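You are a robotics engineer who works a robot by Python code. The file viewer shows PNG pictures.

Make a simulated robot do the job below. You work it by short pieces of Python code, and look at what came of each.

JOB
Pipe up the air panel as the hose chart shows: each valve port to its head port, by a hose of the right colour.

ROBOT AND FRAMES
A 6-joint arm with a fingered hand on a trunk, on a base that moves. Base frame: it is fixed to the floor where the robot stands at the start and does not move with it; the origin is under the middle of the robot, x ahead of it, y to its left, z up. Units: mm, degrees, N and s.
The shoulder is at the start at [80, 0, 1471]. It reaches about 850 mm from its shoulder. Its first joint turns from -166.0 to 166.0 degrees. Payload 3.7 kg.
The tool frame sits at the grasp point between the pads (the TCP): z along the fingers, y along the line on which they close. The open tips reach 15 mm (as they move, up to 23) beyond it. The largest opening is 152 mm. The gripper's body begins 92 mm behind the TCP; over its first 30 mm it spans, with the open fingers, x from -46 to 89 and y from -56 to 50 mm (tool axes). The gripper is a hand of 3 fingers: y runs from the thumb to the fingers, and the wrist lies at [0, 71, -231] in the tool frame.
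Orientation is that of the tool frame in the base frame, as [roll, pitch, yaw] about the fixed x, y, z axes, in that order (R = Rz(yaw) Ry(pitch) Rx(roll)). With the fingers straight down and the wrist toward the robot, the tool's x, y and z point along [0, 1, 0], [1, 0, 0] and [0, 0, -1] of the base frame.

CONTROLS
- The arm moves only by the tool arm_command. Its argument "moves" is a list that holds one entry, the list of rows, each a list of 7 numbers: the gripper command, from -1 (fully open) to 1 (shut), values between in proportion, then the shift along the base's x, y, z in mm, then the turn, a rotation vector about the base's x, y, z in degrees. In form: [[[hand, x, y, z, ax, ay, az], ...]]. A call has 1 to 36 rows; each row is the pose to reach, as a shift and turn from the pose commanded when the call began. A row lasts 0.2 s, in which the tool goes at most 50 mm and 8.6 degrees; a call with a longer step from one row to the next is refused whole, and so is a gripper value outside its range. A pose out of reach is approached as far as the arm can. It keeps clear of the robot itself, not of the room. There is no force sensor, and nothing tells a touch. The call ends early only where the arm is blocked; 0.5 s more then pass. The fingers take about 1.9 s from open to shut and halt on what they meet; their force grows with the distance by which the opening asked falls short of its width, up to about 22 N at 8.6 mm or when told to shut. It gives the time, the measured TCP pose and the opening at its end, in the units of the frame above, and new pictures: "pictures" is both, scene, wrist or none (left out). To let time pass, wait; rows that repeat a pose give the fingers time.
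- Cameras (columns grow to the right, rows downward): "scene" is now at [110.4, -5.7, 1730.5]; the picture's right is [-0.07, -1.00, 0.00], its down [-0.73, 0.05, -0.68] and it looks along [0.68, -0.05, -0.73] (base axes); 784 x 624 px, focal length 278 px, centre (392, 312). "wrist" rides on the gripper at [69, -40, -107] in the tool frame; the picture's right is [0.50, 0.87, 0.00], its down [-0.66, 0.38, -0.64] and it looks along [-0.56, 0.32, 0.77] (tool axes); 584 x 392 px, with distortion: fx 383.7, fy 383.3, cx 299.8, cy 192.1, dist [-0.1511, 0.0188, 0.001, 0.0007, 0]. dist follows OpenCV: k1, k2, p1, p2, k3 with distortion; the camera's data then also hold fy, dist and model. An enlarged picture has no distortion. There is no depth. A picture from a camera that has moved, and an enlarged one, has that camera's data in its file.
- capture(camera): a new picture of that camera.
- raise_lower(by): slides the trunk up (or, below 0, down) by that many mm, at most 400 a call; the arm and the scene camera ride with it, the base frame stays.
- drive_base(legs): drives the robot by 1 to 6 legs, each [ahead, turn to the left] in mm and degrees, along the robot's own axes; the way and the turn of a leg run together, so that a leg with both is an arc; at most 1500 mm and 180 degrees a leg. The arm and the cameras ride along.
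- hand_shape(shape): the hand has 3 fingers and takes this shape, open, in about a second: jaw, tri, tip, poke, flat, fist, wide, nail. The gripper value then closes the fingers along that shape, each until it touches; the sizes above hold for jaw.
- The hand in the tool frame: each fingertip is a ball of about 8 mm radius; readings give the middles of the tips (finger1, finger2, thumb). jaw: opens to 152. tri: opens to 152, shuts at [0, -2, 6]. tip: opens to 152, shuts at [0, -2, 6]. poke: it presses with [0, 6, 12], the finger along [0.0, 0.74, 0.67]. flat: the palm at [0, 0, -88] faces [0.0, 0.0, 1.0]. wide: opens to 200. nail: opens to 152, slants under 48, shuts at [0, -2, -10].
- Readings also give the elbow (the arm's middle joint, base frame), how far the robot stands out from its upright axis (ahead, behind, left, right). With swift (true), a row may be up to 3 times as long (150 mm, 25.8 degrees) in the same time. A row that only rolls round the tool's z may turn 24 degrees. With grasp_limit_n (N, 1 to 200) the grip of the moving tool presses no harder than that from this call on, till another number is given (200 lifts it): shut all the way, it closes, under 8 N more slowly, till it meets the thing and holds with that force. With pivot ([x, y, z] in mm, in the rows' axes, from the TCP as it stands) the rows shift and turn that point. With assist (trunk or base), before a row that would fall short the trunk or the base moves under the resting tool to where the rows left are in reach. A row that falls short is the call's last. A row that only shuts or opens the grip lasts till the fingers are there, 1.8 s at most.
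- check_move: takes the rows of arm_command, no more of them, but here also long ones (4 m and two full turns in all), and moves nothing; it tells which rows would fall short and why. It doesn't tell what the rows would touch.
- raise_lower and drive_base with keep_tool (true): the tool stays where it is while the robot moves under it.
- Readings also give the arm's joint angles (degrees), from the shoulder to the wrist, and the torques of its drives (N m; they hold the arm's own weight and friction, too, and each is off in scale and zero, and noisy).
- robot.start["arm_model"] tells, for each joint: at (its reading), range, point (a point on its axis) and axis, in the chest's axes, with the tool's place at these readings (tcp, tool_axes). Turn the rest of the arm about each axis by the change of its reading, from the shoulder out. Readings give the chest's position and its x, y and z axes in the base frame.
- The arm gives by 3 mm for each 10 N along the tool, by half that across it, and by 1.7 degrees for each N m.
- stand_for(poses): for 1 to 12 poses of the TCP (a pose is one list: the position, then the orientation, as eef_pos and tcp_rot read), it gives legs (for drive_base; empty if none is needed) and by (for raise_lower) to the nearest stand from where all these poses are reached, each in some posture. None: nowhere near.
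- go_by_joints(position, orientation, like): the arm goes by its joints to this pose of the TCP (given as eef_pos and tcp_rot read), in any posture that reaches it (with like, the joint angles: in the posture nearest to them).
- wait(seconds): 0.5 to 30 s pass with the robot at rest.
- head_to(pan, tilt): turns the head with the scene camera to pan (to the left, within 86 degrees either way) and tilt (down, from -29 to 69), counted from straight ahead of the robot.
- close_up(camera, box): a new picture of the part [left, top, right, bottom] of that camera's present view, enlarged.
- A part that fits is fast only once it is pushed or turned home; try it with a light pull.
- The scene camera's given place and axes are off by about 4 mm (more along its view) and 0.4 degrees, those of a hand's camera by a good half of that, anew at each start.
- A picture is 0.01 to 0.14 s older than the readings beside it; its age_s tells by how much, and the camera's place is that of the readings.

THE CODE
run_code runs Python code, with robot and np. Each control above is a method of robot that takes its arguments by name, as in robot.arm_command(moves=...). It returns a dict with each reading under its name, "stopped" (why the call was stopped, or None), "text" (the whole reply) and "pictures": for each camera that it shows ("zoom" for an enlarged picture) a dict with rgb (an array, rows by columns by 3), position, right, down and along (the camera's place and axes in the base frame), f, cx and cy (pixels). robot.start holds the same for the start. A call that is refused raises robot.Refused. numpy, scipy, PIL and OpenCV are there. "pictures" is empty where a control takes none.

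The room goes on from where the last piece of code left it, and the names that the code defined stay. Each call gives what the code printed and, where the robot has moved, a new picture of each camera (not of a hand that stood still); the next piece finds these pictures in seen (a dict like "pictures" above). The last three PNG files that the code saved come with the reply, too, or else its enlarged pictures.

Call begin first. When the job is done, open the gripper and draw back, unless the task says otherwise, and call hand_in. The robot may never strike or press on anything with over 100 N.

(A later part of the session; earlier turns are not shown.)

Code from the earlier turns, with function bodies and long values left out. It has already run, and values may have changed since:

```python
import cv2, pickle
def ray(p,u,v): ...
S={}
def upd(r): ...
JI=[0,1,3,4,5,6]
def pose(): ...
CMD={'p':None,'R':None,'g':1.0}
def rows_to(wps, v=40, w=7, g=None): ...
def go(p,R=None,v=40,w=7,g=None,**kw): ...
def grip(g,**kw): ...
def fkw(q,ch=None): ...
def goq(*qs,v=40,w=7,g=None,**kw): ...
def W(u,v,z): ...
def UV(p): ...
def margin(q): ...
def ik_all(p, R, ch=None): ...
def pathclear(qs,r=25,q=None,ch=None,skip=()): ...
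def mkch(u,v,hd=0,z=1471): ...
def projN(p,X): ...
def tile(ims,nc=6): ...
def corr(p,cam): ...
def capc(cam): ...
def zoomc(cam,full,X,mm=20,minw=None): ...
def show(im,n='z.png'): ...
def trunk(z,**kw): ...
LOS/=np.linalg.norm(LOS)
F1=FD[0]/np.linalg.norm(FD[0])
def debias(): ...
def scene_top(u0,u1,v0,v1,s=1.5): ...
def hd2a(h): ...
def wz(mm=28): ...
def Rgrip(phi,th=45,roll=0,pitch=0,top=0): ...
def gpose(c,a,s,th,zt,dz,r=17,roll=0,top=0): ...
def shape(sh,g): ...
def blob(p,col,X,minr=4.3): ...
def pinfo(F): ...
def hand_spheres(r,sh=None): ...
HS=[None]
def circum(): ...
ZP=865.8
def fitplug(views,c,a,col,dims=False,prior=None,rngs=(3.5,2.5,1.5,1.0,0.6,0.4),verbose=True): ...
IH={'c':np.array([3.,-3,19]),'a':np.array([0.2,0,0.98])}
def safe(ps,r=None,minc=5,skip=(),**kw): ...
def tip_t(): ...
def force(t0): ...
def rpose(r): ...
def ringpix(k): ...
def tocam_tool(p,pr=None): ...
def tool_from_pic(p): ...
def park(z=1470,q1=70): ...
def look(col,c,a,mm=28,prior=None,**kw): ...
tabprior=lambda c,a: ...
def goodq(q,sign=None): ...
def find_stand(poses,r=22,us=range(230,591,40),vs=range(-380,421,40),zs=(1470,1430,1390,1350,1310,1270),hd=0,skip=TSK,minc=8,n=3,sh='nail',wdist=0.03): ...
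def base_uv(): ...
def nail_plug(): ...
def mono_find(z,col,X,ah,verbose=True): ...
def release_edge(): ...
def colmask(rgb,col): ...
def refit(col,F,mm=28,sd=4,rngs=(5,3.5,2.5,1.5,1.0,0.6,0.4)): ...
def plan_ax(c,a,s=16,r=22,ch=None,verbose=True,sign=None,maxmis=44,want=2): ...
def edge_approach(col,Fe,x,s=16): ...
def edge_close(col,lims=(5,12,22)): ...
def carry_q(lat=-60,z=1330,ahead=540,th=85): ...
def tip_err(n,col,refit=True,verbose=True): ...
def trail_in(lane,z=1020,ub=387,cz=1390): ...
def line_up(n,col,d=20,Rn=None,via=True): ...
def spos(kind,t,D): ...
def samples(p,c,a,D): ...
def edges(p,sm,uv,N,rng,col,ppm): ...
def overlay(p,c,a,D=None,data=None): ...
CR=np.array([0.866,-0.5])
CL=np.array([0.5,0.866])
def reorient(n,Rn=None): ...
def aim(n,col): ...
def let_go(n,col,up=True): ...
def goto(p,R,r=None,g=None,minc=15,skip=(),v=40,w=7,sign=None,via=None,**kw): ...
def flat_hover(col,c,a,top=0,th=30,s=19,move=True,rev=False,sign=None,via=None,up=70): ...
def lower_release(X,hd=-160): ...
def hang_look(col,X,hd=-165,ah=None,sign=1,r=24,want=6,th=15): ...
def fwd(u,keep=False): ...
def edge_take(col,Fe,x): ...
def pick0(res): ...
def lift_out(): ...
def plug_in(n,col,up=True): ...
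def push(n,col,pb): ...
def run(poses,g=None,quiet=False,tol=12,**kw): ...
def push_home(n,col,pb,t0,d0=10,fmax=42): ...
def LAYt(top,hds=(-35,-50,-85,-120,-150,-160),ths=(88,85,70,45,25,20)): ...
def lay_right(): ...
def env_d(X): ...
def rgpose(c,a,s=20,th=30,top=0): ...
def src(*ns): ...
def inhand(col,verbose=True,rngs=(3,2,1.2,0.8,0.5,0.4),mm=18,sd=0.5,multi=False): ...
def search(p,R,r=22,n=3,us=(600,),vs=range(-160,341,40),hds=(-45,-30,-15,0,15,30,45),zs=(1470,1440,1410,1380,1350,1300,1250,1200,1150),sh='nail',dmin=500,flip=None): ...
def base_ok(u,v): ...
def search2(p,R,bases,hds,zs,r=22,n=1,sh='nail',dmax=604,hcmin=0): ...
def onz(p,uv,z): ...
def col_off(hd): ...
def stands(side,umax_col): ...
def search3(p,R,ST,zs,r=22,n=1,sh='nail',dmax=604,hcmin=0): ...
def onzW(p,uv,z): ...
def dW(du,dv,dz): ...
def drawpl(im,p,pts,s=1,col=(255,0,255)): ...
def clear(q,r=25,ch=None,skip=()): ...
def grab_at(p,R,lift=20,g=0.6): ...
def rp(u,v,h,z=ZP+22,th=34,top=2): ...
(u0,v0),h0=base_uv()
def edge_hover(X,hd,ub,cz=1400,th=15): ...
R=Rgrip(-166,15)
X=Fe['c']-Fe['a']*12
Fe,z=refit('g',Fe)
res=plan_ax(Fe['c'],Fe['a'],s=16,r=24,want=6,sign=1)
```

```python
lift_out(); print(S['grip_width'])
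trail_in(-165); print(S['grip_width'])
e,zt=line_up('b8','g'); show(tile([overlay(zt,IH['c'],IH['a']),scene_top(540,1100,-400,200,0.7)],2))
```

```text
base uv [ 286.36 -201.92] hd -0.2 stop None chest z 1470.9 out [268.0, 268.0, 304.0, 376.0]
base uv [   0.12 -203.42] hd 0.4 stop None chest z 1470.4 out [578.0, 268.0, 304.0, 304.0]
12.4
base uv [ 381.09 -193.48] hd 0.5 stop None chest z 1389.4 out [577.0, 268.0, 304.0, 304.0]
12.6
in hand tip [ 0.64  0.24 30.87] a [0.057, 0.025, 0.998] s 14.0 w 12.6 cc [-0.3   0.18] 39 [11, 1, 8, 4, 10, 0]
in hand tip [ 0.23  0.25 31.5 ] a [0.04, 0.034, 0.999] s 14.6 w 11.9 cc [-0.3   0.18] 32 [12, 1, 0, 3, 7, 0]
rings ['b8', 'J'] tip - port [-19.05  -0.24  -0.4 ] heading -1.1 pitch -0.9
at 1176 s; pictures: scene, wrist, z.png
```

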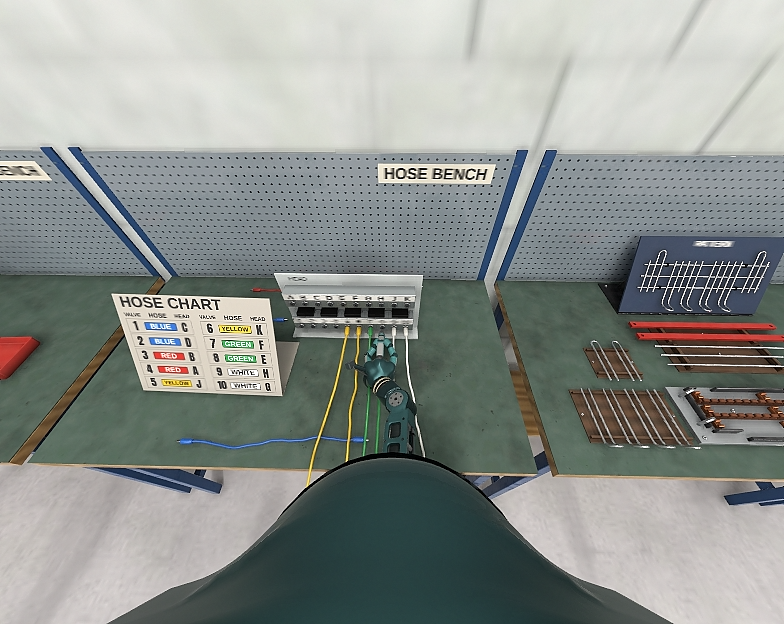

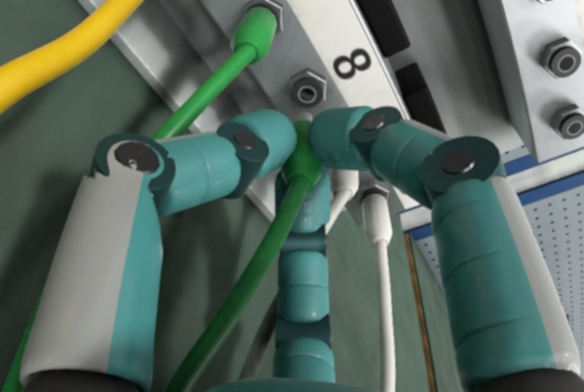

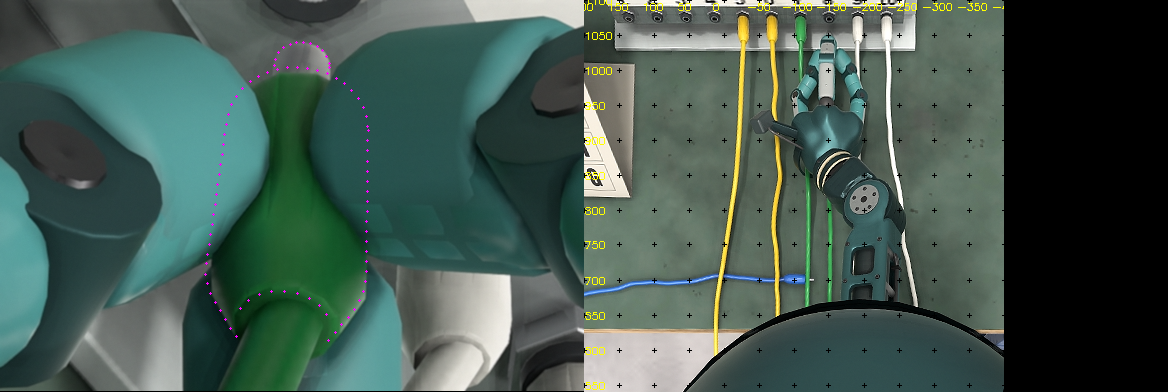

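```python
Fh,zt=inhand('g',multi=True)
ok=plug_in('b8','g')
```

```text
in hand tip [ 0.54 -0.27 30.4 ] a [0.047, 0.004, 0.999] s 13.5 w 11.9 cc [-0.3   0.18] 33 [13, 1, 5, 3, 3, 0]
rings ['J'] tip - port [-13.13  -0.11  -0.62] heading 0.1 pitch -0.1
rings ['J'] tip - port [-13.08  -0.17  -0.5 ] heading 0.1 pitch -0.1
entry [(0, -1.4), (3, -5.4), (6, -9.0)] tip [3.3  1.03 0.76] F [-9.01 -1.15  1.71]
push [(10, -11, None), (13, -12, 6.0), (16, -18, 7.4), (19, -20, 11.7), (22, -25, 12.1)]
pull F [ 7.8   1.   -1.13] tip [10.23  0.45  0.89]
SEATED
at 1204 s; pictures: scene, wrist, z.png
```

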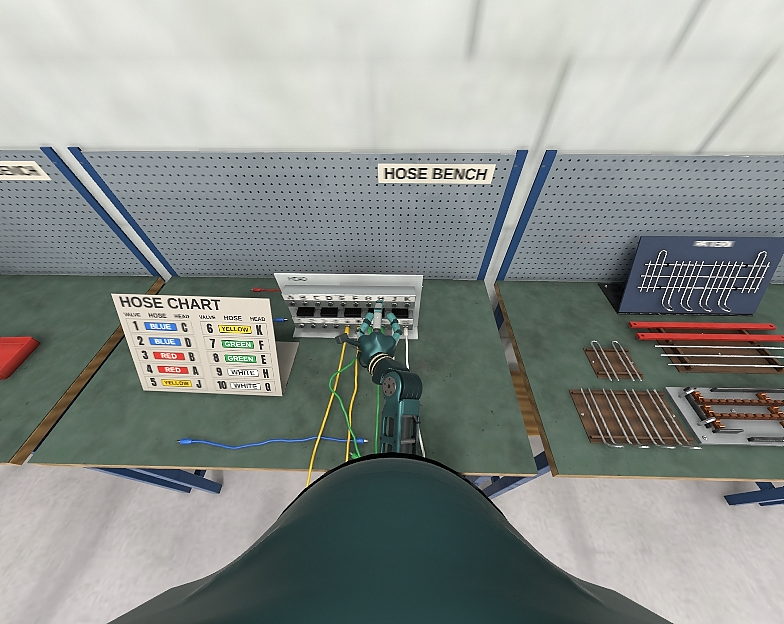

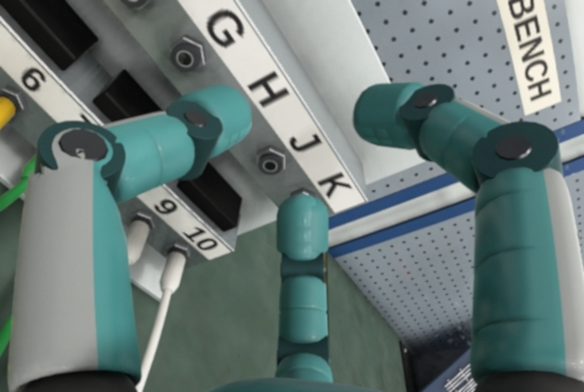

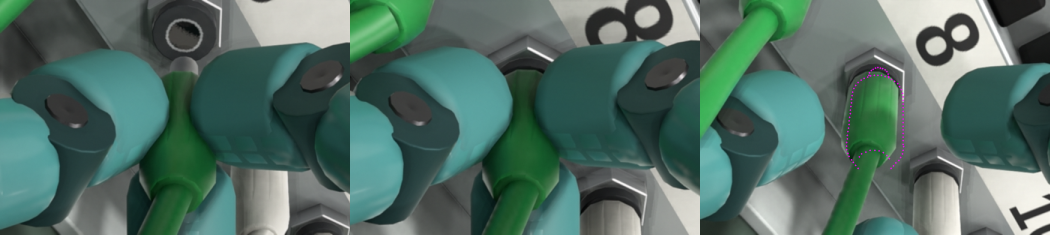

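```python
f=capc('scene'); zs=corr(robot.close_up(camera='scene',box=[290,310,450,480])['pictures']['zoom'],'scene'); show(zs['rgb'],'arm.png'); print(UV(pose()[0]))
```

```text
[ 962.11 -153.44 1077.3 ]
at 1204 s; pictures: arm.png
```

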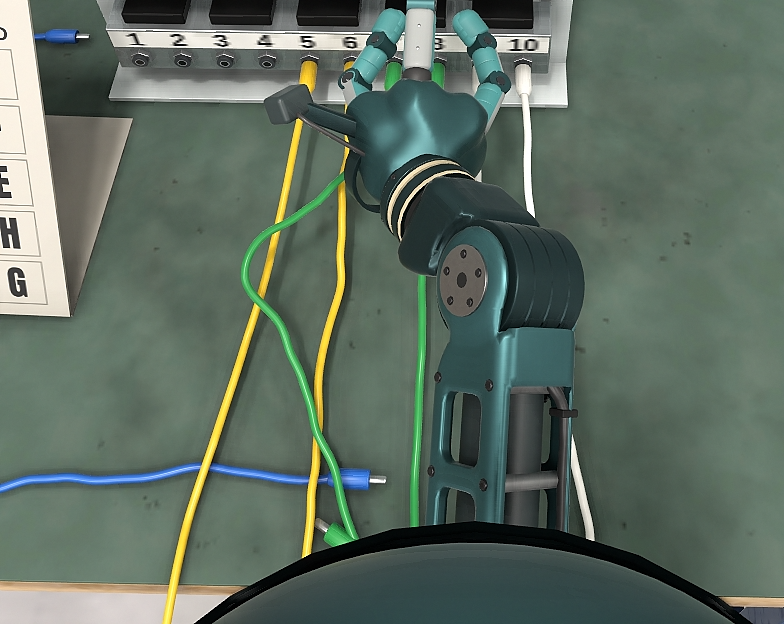

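```python
park(); fwd(230); show(scene_top(520,1120,-400,200,1.4))
```

```text
base uv [ 223.24 -200.39] hd 1.0 stop None chest z 1469.8 out [300.0, 268.0, 304.0, 502.0]
at 1213 s; pictures: scene, wrist, z.png
```

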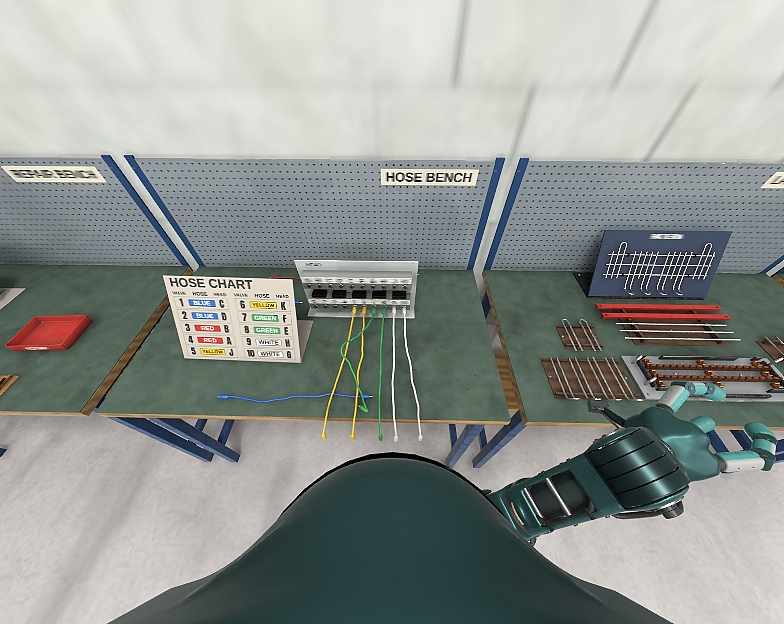

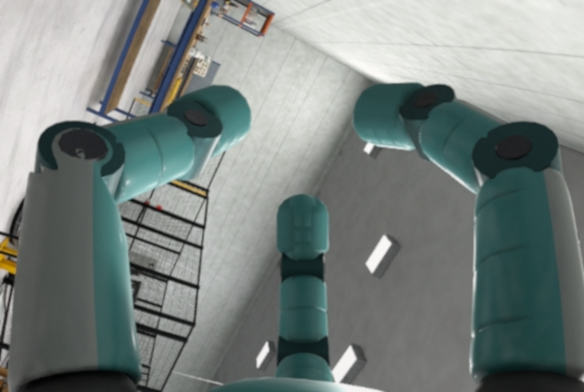

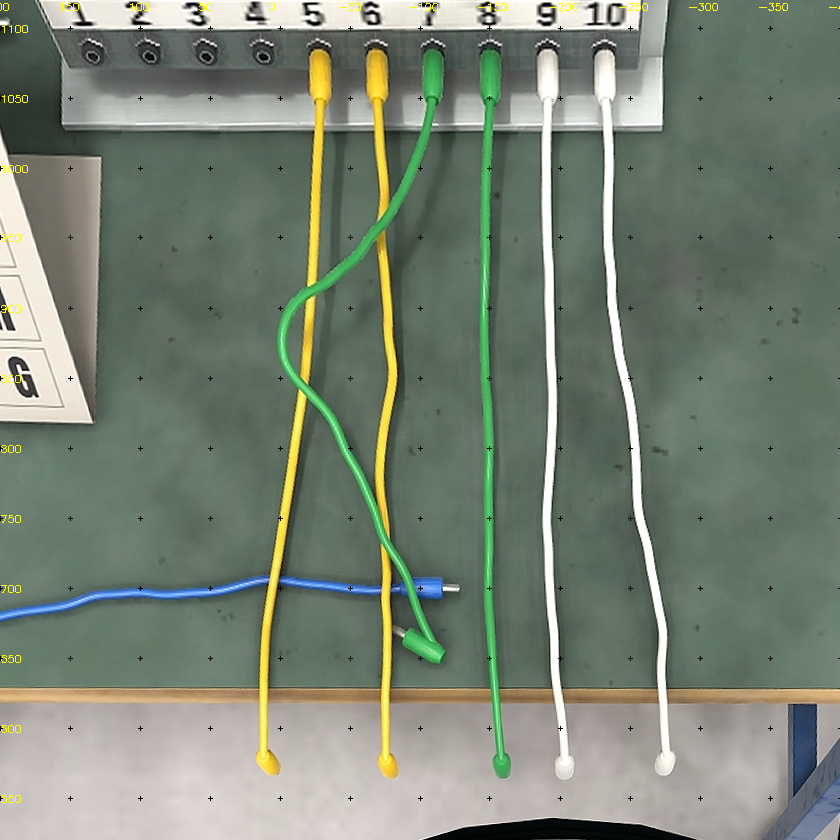

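```python
fwd(340); trunk(1420); shape('nail',0.62)
Xh=W(803,-44,ZP+2); pg,Rg=gpose(Xh,hd2a(27),0,30,-10,1,top=0)
goto(pg-Rg@LOS*60+[0,0,10],Rg,quiet=True,minc=10); debias()
A1=zoomc('wrist',capc('wrist'),Xh,70); f=capc('scene'); A2=zoomc('scene',f,Xh,90)
show(tile([A1['rgb'],cv2.resize(A2['rgb'],None,fx=0.63,fy=0.63)],2))
```

```text
base uv [ 346.34 -194.17] hd 0.8 stop None chest z 1470.3 out [300.0, 268.0, 304.0, 502.0]
at 1225 s; pictures: scene, wrist, z.png
```

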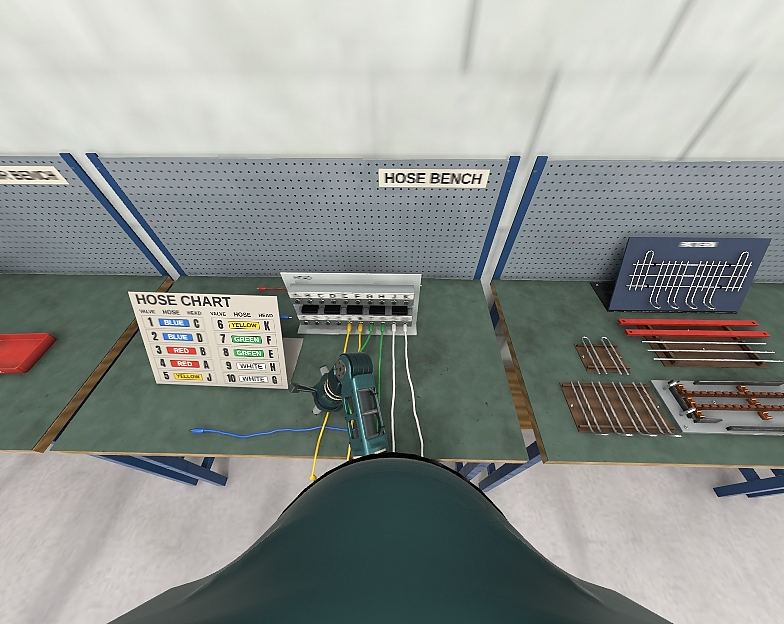

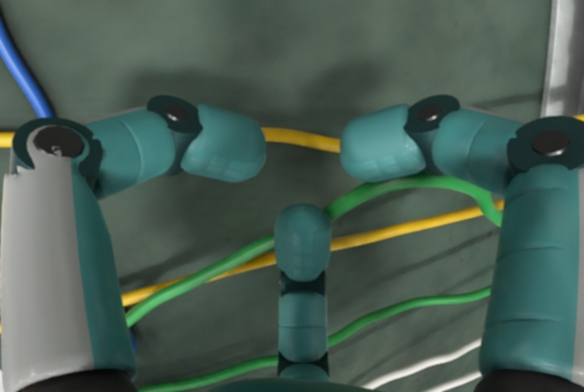

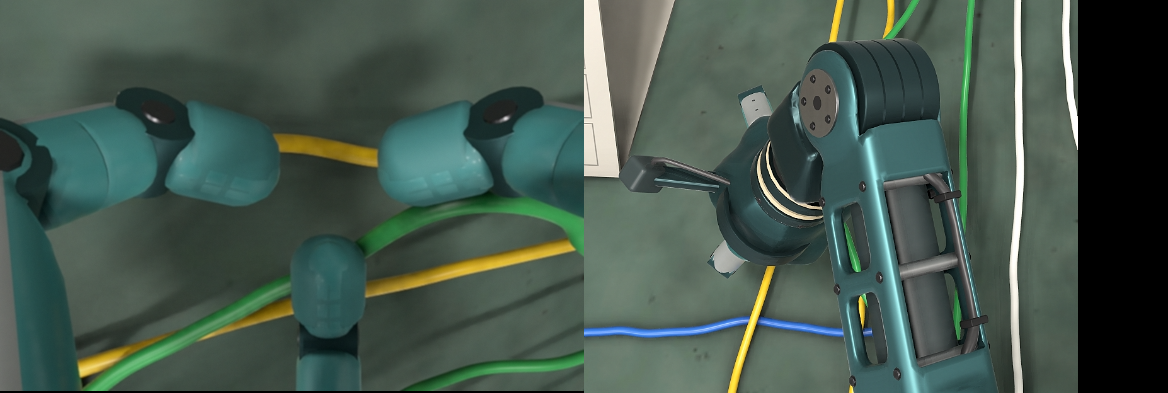

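```python
cam0=W(223.2+111,-200.4,1730); f=capc('wrist'); m=colmask(f['rgb'],'g'); dt=cv2.distanceTransform(m.astype(np.uint8),cv2.DIST_L2,5); im=f['rgb'].copy()
print(UV(capc('scene')['position']),base_uv())
for uv in[(950,-68),(925,-42),(905,-12),(880,1),(850,-8),(830,-28),(800,-46),(775,-58),(750,-68),(725,-80)]:
    P0=W(*uv,ZP); zs_=np.arange(860,990,1.); Ps=cam0+(P0-cam0)*((1730-zs_)/(1730-ZP))[:,None]; q=projN(f,Ps).round().astype(int)
    val=np.array([dt[y,x] if 0<=x<584 and 0<=y<392 else 0 for x,y in q]); pk=[i for i in range(1,len(val)-1) if val[i]>2.5 and val[i]>=val[i-1] and val[i]>val[i+1]]
    print(uv,[np.round(UV(Ps[i])).tolist() for i in pk])
    for x,y in q[::10]: cv2.circle(im,(int(x),int(y)),1,(255,0,255),-1)
show(im)
```

```text
[ 448.54 -195.85 1680.82] (array([ 346.24, -194.19]), 0.8000000000000114)
(950, -68) []
(925, -42) [[880.0, -54.0, 931.0], [878.0, -55.0, 934.0], [876.0, -55.0, 938.0], [874.0, -56.0, 940.0]]
(905, -12) [[847.0, -31.0, 954.0], [843.0, -33.0, 960.0], [841.0, -33.0, 963.0]]
(880, 1) [[824.0, -20.0, 954.0]]
(850, -8) [[806.0, -24.0, 939.0], [782.0, -33.0, 980.0]]
(830, -28) []
(800, -46) [[779.0, -53.0, 904.0], [752.0, -62.0, 954.0]]
(775, -58) [[759.0, -63.0, 897.0], [735.0, -71.0, 945.0]]
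(750, -68) [[738.0, -72.0, 891.0], [717.0, -78.0, 934.0]]
(725, -80) [[716.0, -83.0, 885.0]]
at 1225 s; pictures: z.png
```

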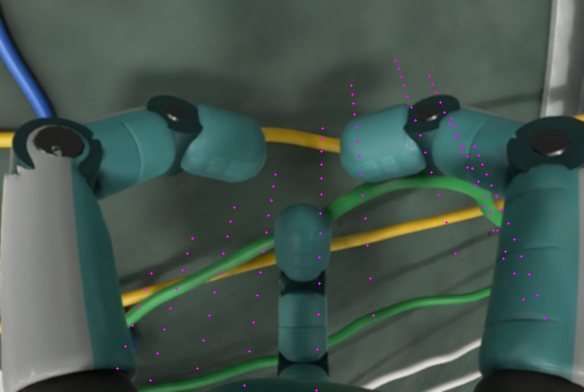

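```python
go(CMD['p']+dW(-50,0,25),CMD['R'],v=12,quiet=True)
Xh=W(748,-68,894); pg,Rg=gpose(Xh,hd2a(22),0,50,-10,0,top=0)
safe(rows_to([(pg-Rg[:,2]*40+[0,0,12],Rg)],v=12,w=4),r=24,quiet=True); debias(); upd(robot.wait(seconds=1))
B1=capc('wrist'); im=B1['rgb'].copy()
for P in[(806,-24,939),(779,-53,904),(759,-63,897),(738,-72,891),(716,-83,885)]:
    x,y=projN(B1,[W(*P)])[0]; cv2.circle(im,(int(x),int(y)),3,(255,0,255),1)
show(im)
```

```text
at 1230 s; pictures: scene, wrist, z.png
```

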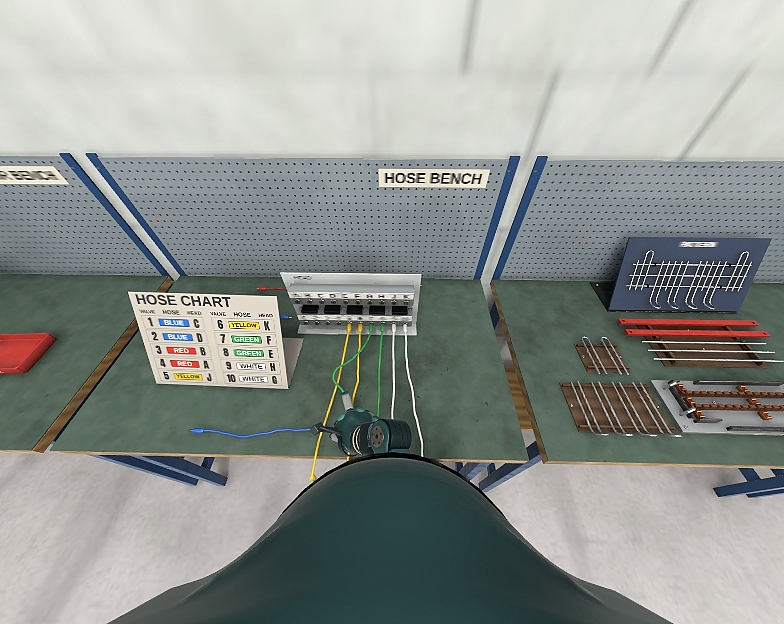

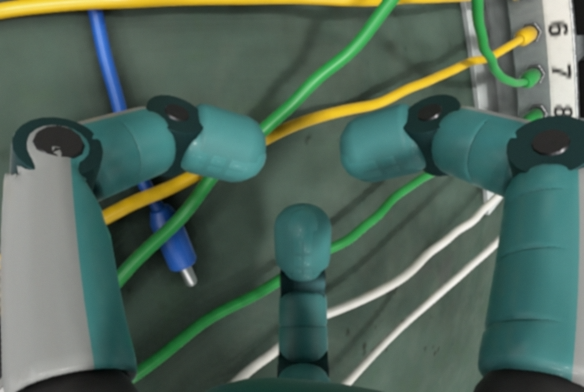

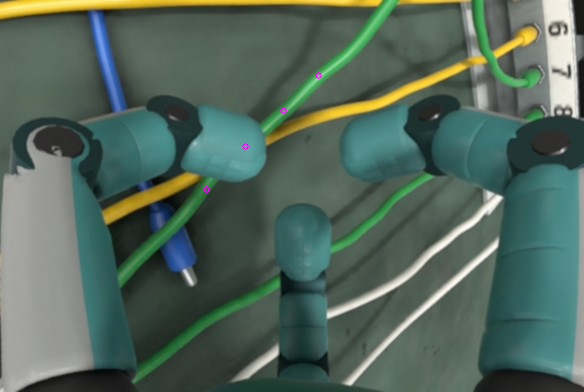

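```python
go(pg+[0,0,10]-Rg[:,2]*8,Rg,v=8,quiet=True); go(pg-[0,0,2],Rg,v=5,quiet=True)
grip(1.0,grasp_limit_n=4,quiet=True); grip(1.0,quiet=True); print(S['grip_width'],S['fingertips']); i1=wz(30)['rgb']
def hp(u,v,z,h,th): return gpose(W(u,v,z),hd2a(h),0,th,-10,0,top=0)
wps=[hp(742,-78,920,18,42),hp(715,-105,925,6,30),hp(694,-116,905,0,30)]
safe(rows_to(wps,v=8,w=3),r=14,quiet=True); print(S['grip_width'],S['fingertips']); upd(robot.wait(seconds=1))
show(tile([i1,wz(30)['rgb']],2))
```

```text
0.2 [[6.0, 2.1, -7.5], [-8.6, 5.5, -9.0], [0.5, -11.2, -9.1]]
0.2 [[6.0, 4.2, -8.2], [-8.6, 5.5, -9.0], [0.5, -11.2, -9.1]]
at 1239 s; pictures: scene, wrist, z.png
```

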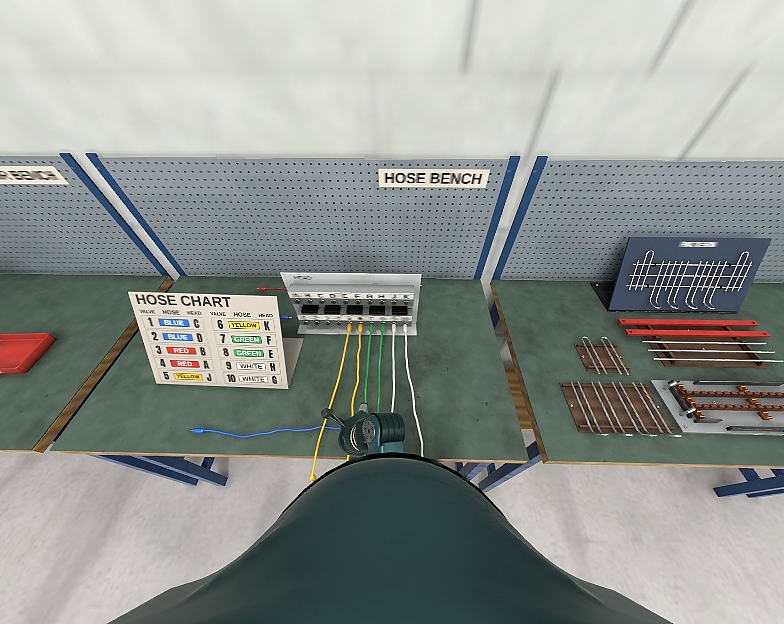

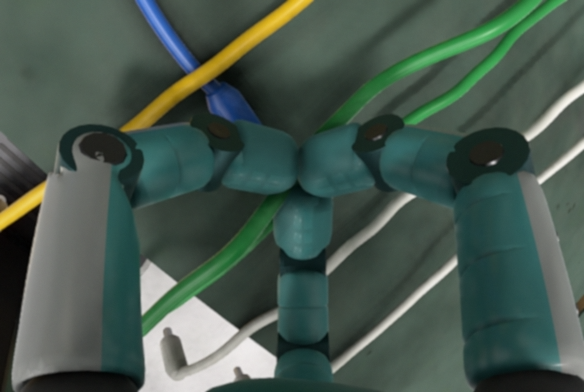

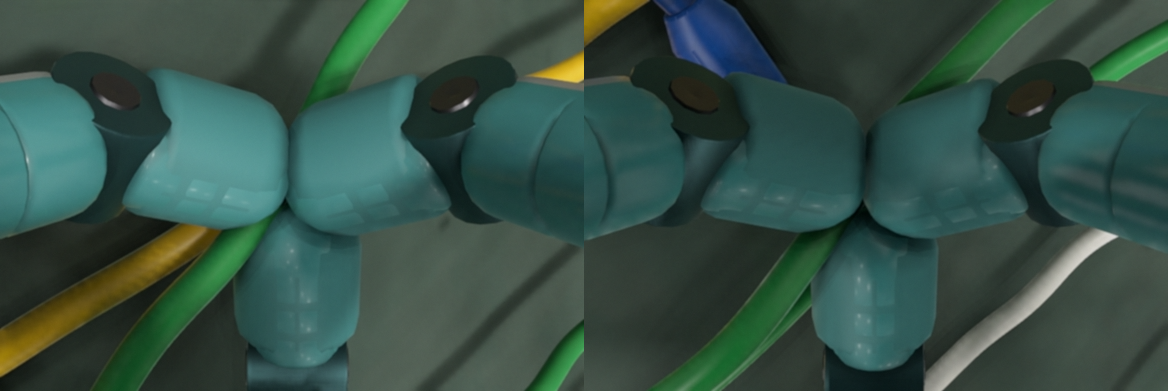

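```python
t0=np.array(S['joint torques'])
for u in(688,682,676,670):
    go(*hp(u,-116,895,0,30),v=4,quiet=True); F=force(t0); print(u,F)
    if F[0]>2.5: break
go(*hp(u+2,-116,884,0,30),v=4,quiet=True)
grip(0.62,quiet=True); go(CMD['p']+dW(-10,0,70),CMD['R'],v=10,quiet=True); debias()
park(); fwd(230); show(scene_top(520,1120,-400,200,1.2))
```

```text
688 [ 2.25  0.14 -0.27]
682 [ 6.32  1.67 -1.54]
base uv [ 230.9  -197.26] hd 0.8 stop None chest z 1468.5 out [309.0, 268.0, 304.0, 485.0]
at 1255 s; pictures: scene, wrist, z.png
```

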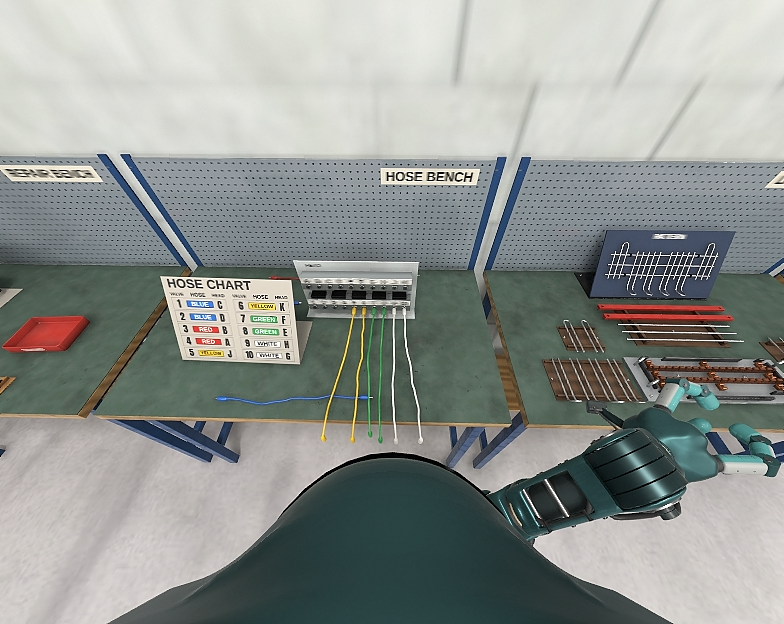

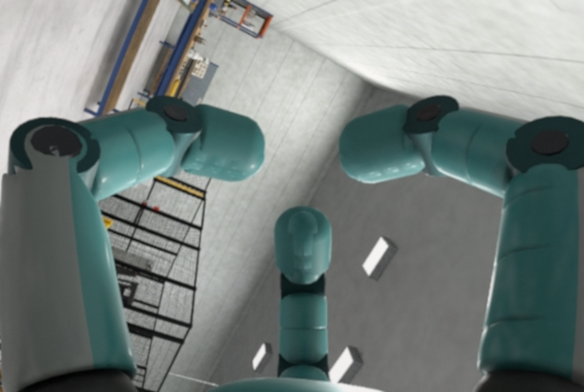

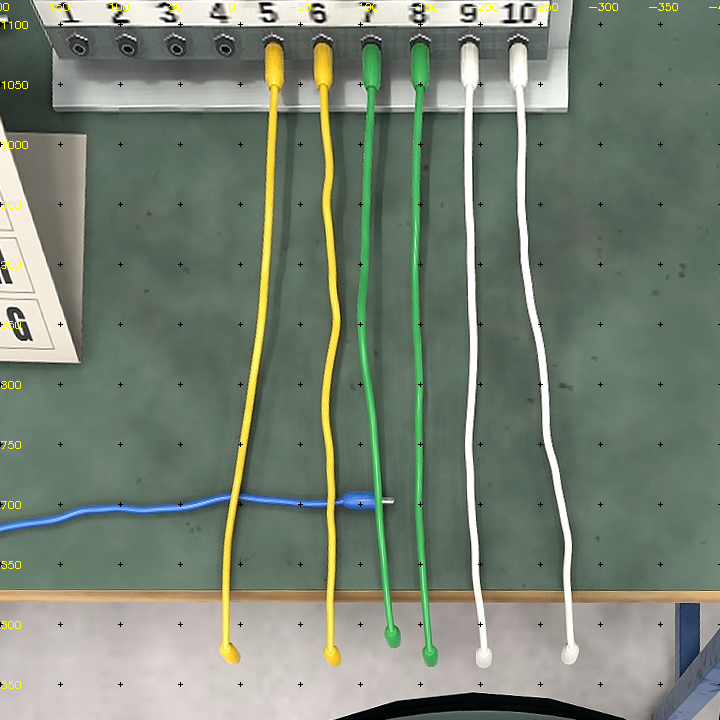

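```python
def tail_fit(col,X,mm=40):
    z=zoomc('wrist',capc('wrist'),X,mm); b=blob(z,col,X); best=None
    o,r0=ray(z,*b[0]); d0=(X-o)@r0
    pr=lambda c,a:[a[0]/0.5,a[1]/0.5]
    for dd in(-20,-8,4,16):
        a=np.array([0,0,-1.]); F=fitplug([z],o+r0*(d0+dd)+a*13.5,a,col,prior=pr,rngs=(5,3.5,2.5,1.5,1.0,0.6,0.4),verbose=False)
        if F and (best is None or F['n']>best['n']): best=F
    print(best['n'],list(best['cnt'].values()),end=' '); pinfo(best); return best,z
def tail_look(col,u,v,z=822,first=True):
    X=W(u,v,z); R=Rgrip(180,8); shape('tri',0.3)
    if first: goto(X-R@LOS*100+[0,0,80],R,sign=-1,quiet=True,minc=10)
    safe(rows_to([(X-R@LOS*85,R)],v=20),r=35,quiet=True); debias(); upd(robot.wait(seconds=0.5))
    return tail_fit(col,X)
trunk(1430)
Fe,z=tail_look('y',590,-74); print(S['joint angles']); show(overlay(z,Fe['c'],Fe['a']))
```

```text
Traceback (most recent call last):
  File "code175", line 15, in <module>
    Fe,z=tail_look('y',590,-74); print(S['joint angles']); show(overlay(z,Fe['c'],Fe['a']))
         ~~~~~~~~~^^^^^^^^^^^^^
  File "code175", line 11, in tail_look
    if first: goto(X-R@LOS*100+[0,0,80],R,sign=-1,quiet=True,minc=10)
              ~~~~^^^^^^^^^^^^^^^^^^^^^^^^^^^^^^^^^^^^^^^^^^^^^^^^^^^
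  File "code91", line 5, in goto
    if not qs: raise RuntimeError('no ik')
               ^^^^^^^^^^^^^^^^^^^^^^^^^^^
RuntimeError: no ik
at 1259 s; pictures: scene, wrist
```

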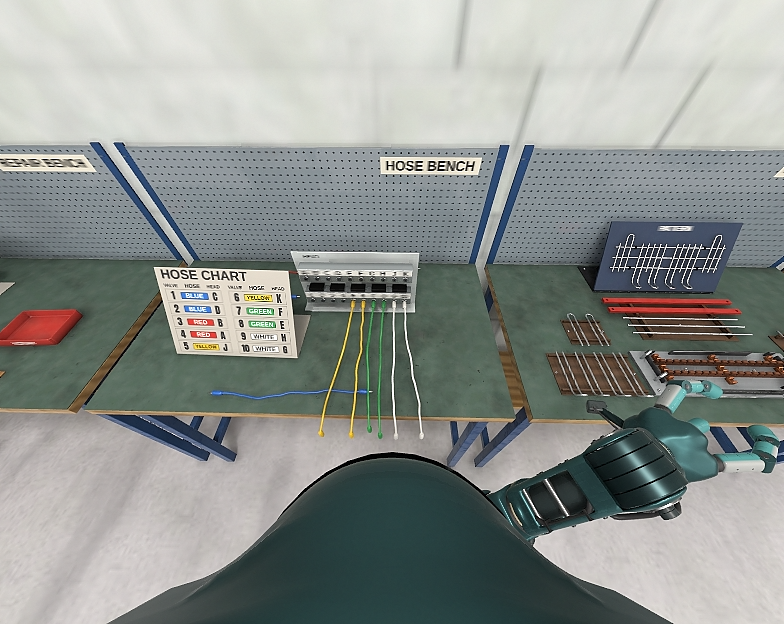

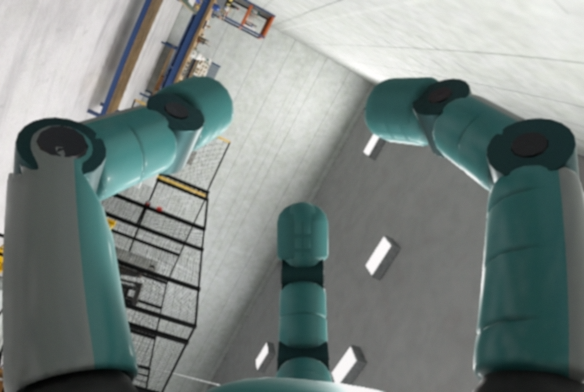

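```python
(u0,v0),h0=base_uv(); X=W(590,-74,822)
for cz in(1430,1470):
  for ub in(231,280):
    ch=mkch(ub,v0,h0,cz)
    for nm,p,R in(('hov+40',X-Rgrip(180,8)@LOS*100+[0,0,40],Rgrip(180,8)),('hov',X-Rgrip(180,8)@LOS*85,Rgrip(180,8)),('grip',X+[0,0,6],Rgrip(180,0)),('up',W(620,-74,930),Rgrip(180,0)),('mid',W(720,-74,1000),Rgrip(90,45)),('mid2',W(800,-120,1060),Rgrip(30,80)),('pre',W(900,-200,1080),Rgrip(0,90))):
        print(cz,ub,nm,[np.round(q[JI]).astype(int).tolist() for q in ik_all(p,R,ch) if abs(q[0])<100])
```

```text
1430 231 hov+40 []
1430 231 hov [[-28, 0, 106, -38, -107, -106]]
1430 231 grip [[-36, 1, 90, -40, -95, -85]]
1430 231 up [[-33, 7, 105, -43, -109, -102]]
1430 231 mid []
1430 231 mid2 [[16, 7, 99, 63, -92, 0]]
1430 231 pre [[11, 11, 89, 58, -54, 5]]
1430 280 hov+40 []
1430 280 hov [[-33, -7, 113, -38, -111, -102]]
1430 280 grip [[-43, -5, 96, -39, -100, -81]]
1430 280 up [[-39, 0, 113, -44, -114, -99]]
1430 280 mid []
1430 280 mid2 [[18, 0, 108, 63, -94, 0]]
1430 280 pre [[13, 3, 100, 57, -57, 6]]
1470 231 hov+40 [[-27, 0, 109, -39, -109, -108]]
1470 231 hov [[-28, 0, 98, -37, -100, -100]]
1470 231 grip [[-36, 3, 79, -40, -88, -79]]
1470 231 up [[-33, 5, 98, -41, -103, -96]]
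1470 231 mid []
1470 231 mid2 [[16, 7, 91, 63, -88, -8]]
1470 231 pre [[11, 11, 80, 63, -50, -5]]
1470 280 hov+40 [[-32, -7, 117, -39, -112, -104]]
1470 280 hov [[-33, -7, 105, -37, -104, -96]]
1470 280 grip [[-43, -4, 86, -39, -93, -75]]
1470 280 up [[-39, -1, 106, -42, -107, -93]]
1470 280 mid []
1470 280 mid2 [[18, -1, 100, 63, -90, -7]]
1470 280 pre [[13, 3, 91, 62, -52, -3]]
at 1259 s; pictures: none, as the robot has not moved
```

```python
ch=mkch(240,v0,h0,1478)
qa=[q for q in ik_all(W(640,-74,930),Rgrip(180,0),ch) if abs(q[0])<100][0]; qb=[q for q in ik_all(W(850,-150,1080),Rgrip(0,90),ch) if abs(q[0])<100][0]
for t in np.linspace(0,1,9):
    q=qa+(qb-qa)*t; p,R=fkw(q,ch); print(round(t,2),np.round(q[JI]),np.round(UV(p)),'z',np.round(UV(R[:,2]),2),'exit',np.round(UV(-R@F1),2),'dist',round(np.linalg.norm(p-W(1000,-78,921))))
```

```text
0.0 [ -32.    7.   95.  -41. -101.  -95.] [640. -74. 930.] z [ 0.  0. -1.] exit [1. 0. 0.] dist 360
0.12 [-28.   6.  94. -28. -93. -83.] [661. -39. 918.] z [ 0.09  0.27 -0.96] exit [ 0.99 -0.15  0.05] dist 341
0.25 [-23.   5.  94. -16. -86. -71.] [686.  -6. 924.] z [ 0.21  0.51 -0.84] exit [ 0.94 -0.34  0.03] dist 322
0.38 [-19.   4.  94.  -3. -79. -59.] [716.  15. 944.] z [ 0.37  0.67 -0.65] exit [ 0.84 -0.54 -0.08] dist 300
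0.5 [-14.   4.  94.   9. -72. -47.] [749.  20. 976.] z [ 0.54  0.72 -0.43] exit [ 0.69 -0.68 -0.27] dist 275
0.62 [-10.   3.  93.  21. -65. -35.] [ 784.    3. 1012.] z [ 0.72  0.66 -0.22] exit [ 0.49 -0.71 -0.51] dist 249
0.75 [ -5.   2.  93.  34. -58. -23.] [ 815.  -34. 1045.] z [ 0.87  0.49 -0.06] exit [ 0.28 -0.6  -0.75] dist 228
0.88 [ -1.   1.  93.  46. -51. -10.] [ 838.  -87. 1069.] z [0.97 0.25 0.02] exit [ 0.11 -0.35 -0.93] dist 220
1.0 [  4.   0.  93.  59. -44.   2.] [ 850. -150. 1080.] z [1. 0. 0.] exit [ 0. -0. -1.] dist 230
at 1259 s; pictures: none, as the robot has not moved
```

```python
def tail_look(col,u,v,z=822,first=True):
    X=W(u,v,z); R=Rgrip(180,6); shape('tri',0.3)
    if first: goto(X-R@LOS*100+[0,0,35],R,sign=-1,quiet=True,minc=10)
    safe(rows_to([(X-R@LOS*85,R)],v=20),r=35,quiet=True); debias(); upd(robot.wait(seconds=0.5))
    return tail_fit(col,X)
trunk(1478); fwd(275)
Fe,z=tail_look('y',590,-74); print(S['joint angles']); show(overlay(z,Fe['c'],Fe['a']))
```

```text
base uv [ 274.12 -198.98] hd 0.7 stop None chest z 1477.6 out [305.0, 268.0, 304.0, 501.0]
74 [10, 2, 20, 28, 11, 0] plug [586.35 -69.32 807.44] heading -101.1 pitch -88.9
[-33.6, -7.8, 0.0, 103.4, -37.1, -101.3, -92.9]
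at 1271 s; pictures: scene, wrist, z.png
```

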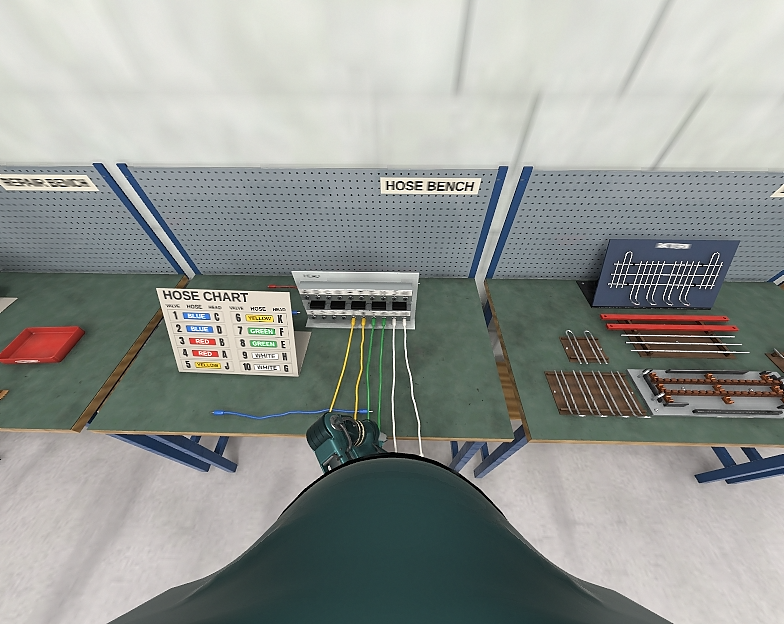

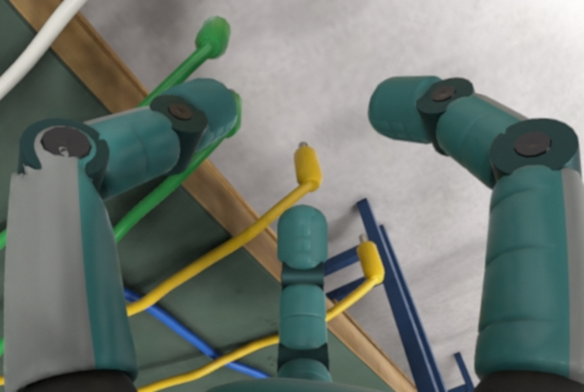

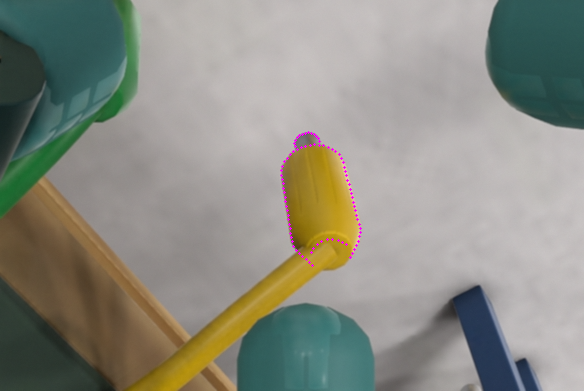

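```python
def plan_tail(Fe,s=16,r=24,want=4,h=180):
    HS[0]='tri'; X,rad,nm=hand_spheres(r); HS[0]=None; c,a=Fe['c'],Fe['a']; best=None
    for th in(0,-5,-10,-15,-20,-25,-30):
        R=Rgrip(h,th); p=c-a*s-R@np.array([0,0,6.]); d=env_d(X@R.T+p)['table']-rad; cl=d.min()
        qs=[q for q in ik_all(p,R) if abs(q[0])<100 and margin(q)>3]
        print('th',th,'clear',round(cl,1),nm[int(d.argmin())],[np.round(q[JI]).astype(int).tolist() for q in qs])
        if cl>=want and qs: return [0,0,90-th,abs(th),0,cl,p,R]
x=plan_tail(Fe)
edge_take('y',Fe,x)
```

```text
th 0 clear 10.2 j2 [[-43, -2, 83, -39, -92, -74]]
71 [9, 0, 16, 24, 13, 0] plug [586.93 -71.23 809.63] heading -108.5 pitch -89.6
F [-1.43 -1.12  1.49]
63 [11, 2, 12, 22, 11, 0] plug [587.11 -68.81 810.52] heading -107.8 pitch -88.9
residual (tool) [-1.7   1.46  0.52]
[[12.3, 6.3, 6.2], [-8.5, 5.7, 6.0], [-0.5, -15.4, 7.4]] 7.6
[[12.3, 6.3, 6.2], [-7.4, 5.7, 5.8], [0.5, -14.0, 6.2]] 7.6
[[12.3, 6.3, 6.2], [-6.6, 3.9, 5.6], [0.5, -14.0, 6.2]] 7.7
in hand tip [ 7.48  1.44 30.18] a [0.122, 0.106, 0.987] s 12.5 w 7.7 cc [ 3.79 -2.34] 32 [0, 0, 2, 14, 9, 0]
at 1282 s; pictures: scene, wrist, z.png
```

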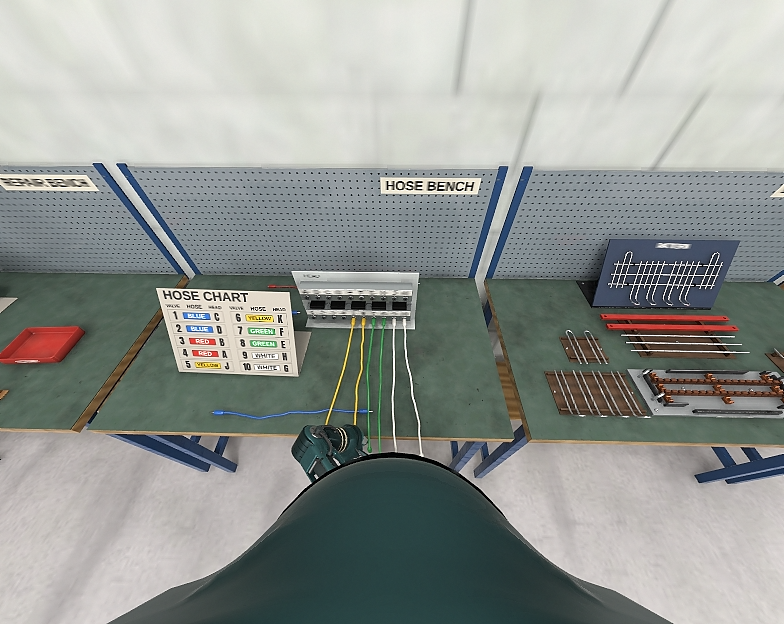

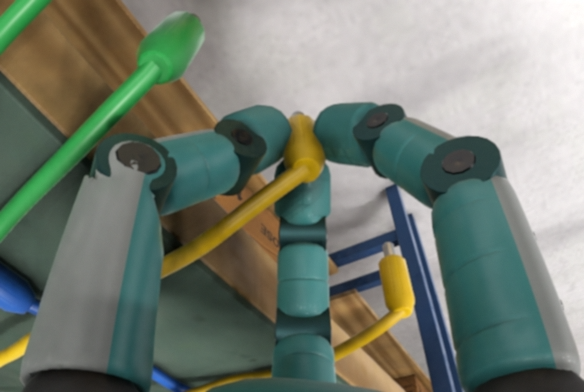

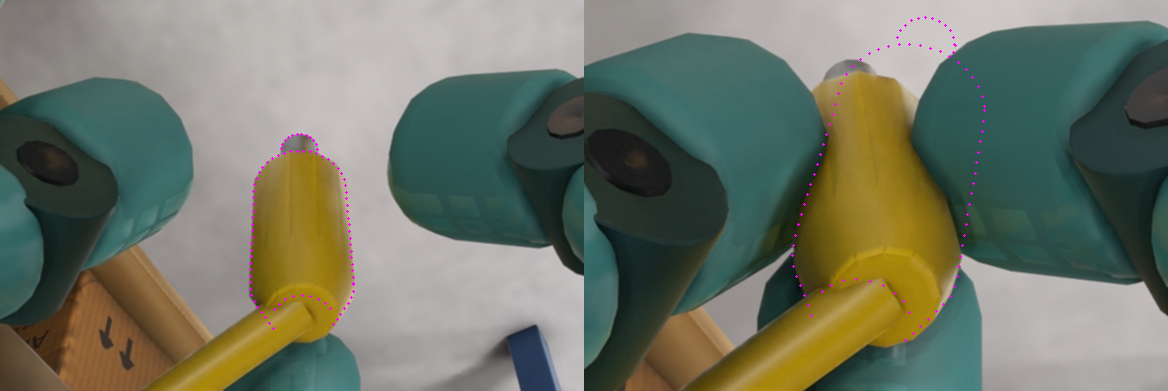

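```python
def inhand(col,verbose=True,rngs=(3,2,1.2,0.8,0.5,0.4),mm=18,sd=0.5,multi=False,ds=None,ss=(9,12,15,18)):
    z=capc('wrist'); pp,RR=tool_from_pic(z); z=zoomc('wrist',z,pp+RR@np.array([0,0,8.]),mm); zt=tocam_tool(z); cx,_,cz=circum()
    def pr(c,a):
        x=(c+a*(cz-c[2])/a[2])[:2]-cx; return [x@CR/sd,x@CL/3]
    inits=[(IH['c'],IH['a'],rngs)]
    if multi:
        for s in ss:
            for d in ds or ([0,0],[0.1,0.06],[0.25,0.12],[0.15,-0.08],[0.05,0.17],[-0.08,-0.05]):
                a=np.r_[d,1.]; a/=np.linalg.norm(a); inits.append((np.r_[cx,cz]+a*s,a,(2,1.2,0.8,0.5,0.4)))
    Fs=[fitplug([zt],c,a,col,prior=pr,rngs=rg,verbose=False) for c,a,rg in inits]; Fs=[F for F in Fs if F]
    if not Fs: return None,zt
    sc=lambda F:F['n']+0.5*F['cnt']['taper']+0.7*F['cnt']['frontrim']+0.3*F['cnt']['tiprim']
    Fs.sort(key=lambda F:-sc(F)); Fh=Fs[0]
    if multi and verbose=='all':
        for F in Fs[:6]: print(np.round(F['c']+12*F['a'],1),np.round(F['a'],3),F['n'],list(F['cnt'].values()))
    IH['c'],IH['a']=Fh['c'],Fh['a']; c,a=Fh['c'],Fh['a']
    if verbose: print('in hand tip',c+12*a,'a',np.round(a,3).tolist(),'s %.1f'%((c[2]-cz)/a[2]),'w',S['grip_width'],'cc',cx,Fh['n'],list(Fh['cnt'].values()))
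    return Fh,zt
Fh,zt=inhand('y',multi=True,verbose='all',ds=([0,0],[-0.08,-0.05],[-0.15,-0.1],[-0.1,0.05],[0,-0.1]),ss=(8,11,14,17)); show(overlay(zt,IH['c'],IH['a']))
```

```text
[-1.6 -4.9 28.7] [-0.18 -0.04  0.98] 31 [1, 0, 5, 4, 12, 0]
[-0.9 -3.  28.3] [-0.17  0.02  0.98] 28 [0, 0, 6, 4, 10, 0]
[-0.9 -2.9 28.2] [-0.17  0.02  0.98] 28 [0, 0, 6, 3, 10, 0]
[-1.  -3.6 28.7] [-0.17 -0.    0.99] 28 [2, 0, 4, 3, 11, 0]
[-0.8 -2.6 28. ] [-0.17  0.03  0.98] 27 [0, 0, 7, 3, 8, 0]
[-0.6 -3.6 28.3] [-0.15 -0.01  0.99] 27 [4, 0, 5, 4, 8, 0]
in hand tip [-1.6  -4.88 28.67] a [-0.182, -0.042, 0.982] s 11.1 w 7.7 cc [ 3.79 -2.34] 31 [1, 0, 5, 4, 12, 0]
at 1282 s; pictures: z.png
```

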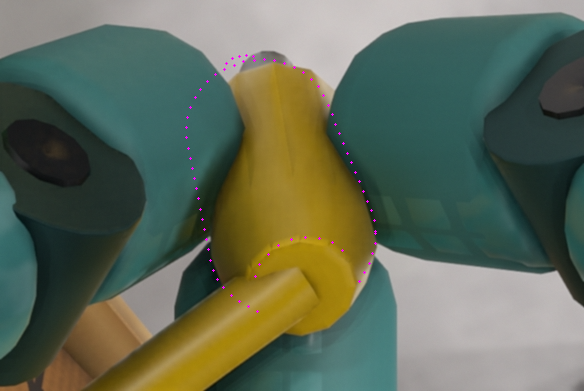

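```python
def regrip(d):
    grip(0.58,quiet=True); go(CMD['p']+CMD['R']@np.array(d,float),CMD['R'],v=3,quiet=True); upd(robot.wait(seconds=1.5))
    im=wz(18)['rgb']
    grip(1.0,grasp_limit_n=5,quiet=True); grip(1.0,quiet=True); print(S['fingertips'],S['grip_width'],circum()); return im
im=regrip([3.3,-2.0,-4.5])
Fh,zt=inhand('y',multi=True,verbose='all',ds=([0,0],[-0.1,-0.05],[0.1,0.05]),ss=(10,13,16,19)); show(tile([im,overlay(zt,IH['c'],IH['a'])],2))
```

```text
[[10.7, 6.3, 7.3], [-10.8, 7.5, 6.5], [0.4, -13.9, 6.0]] 10.6 (array([-0.48, -0.73]), np.float64(13.20159767160279), np.float64(6.6000000000000005))
[-6.4 -2.5 32.4] [-0.2  -0.03  0.98] 26 [2, 0, 5, 2, 8, 0]
[-6.4 -2.4 32.6] [-0.2  -0.03  0.98] 25 [2, 0, 4, 1, 9, 0]
[-6.3 -1.8 31.8] [-0.21 -0.02  0.98] 25 [1, 0, 8, 4, 4, 0]
[-6.3 -1.8 31.8] [-0.21 -0.02  0.98] 25 [1, 0, 8, 4, 3, 0]
[-6.3 -1.6 32.2] [-0.2  -0.01  0.98] 24 [0, 0, 7, 2, 6, 0]
[ 3.4  1.5 33.9] [0.12 0.05 0.99] 24 [1, 0, 1, 8, 8, 0]
in hand tip [-6.42 -2.46 32.38] a [-0.2, -0.029, 0.979] s 14.3 w 10.6 cc [-0.48 -0.73] 26 [2, 0, 5, 2, 8, 0]
at 1288 s; pictures: scene, wrist, z.png
```

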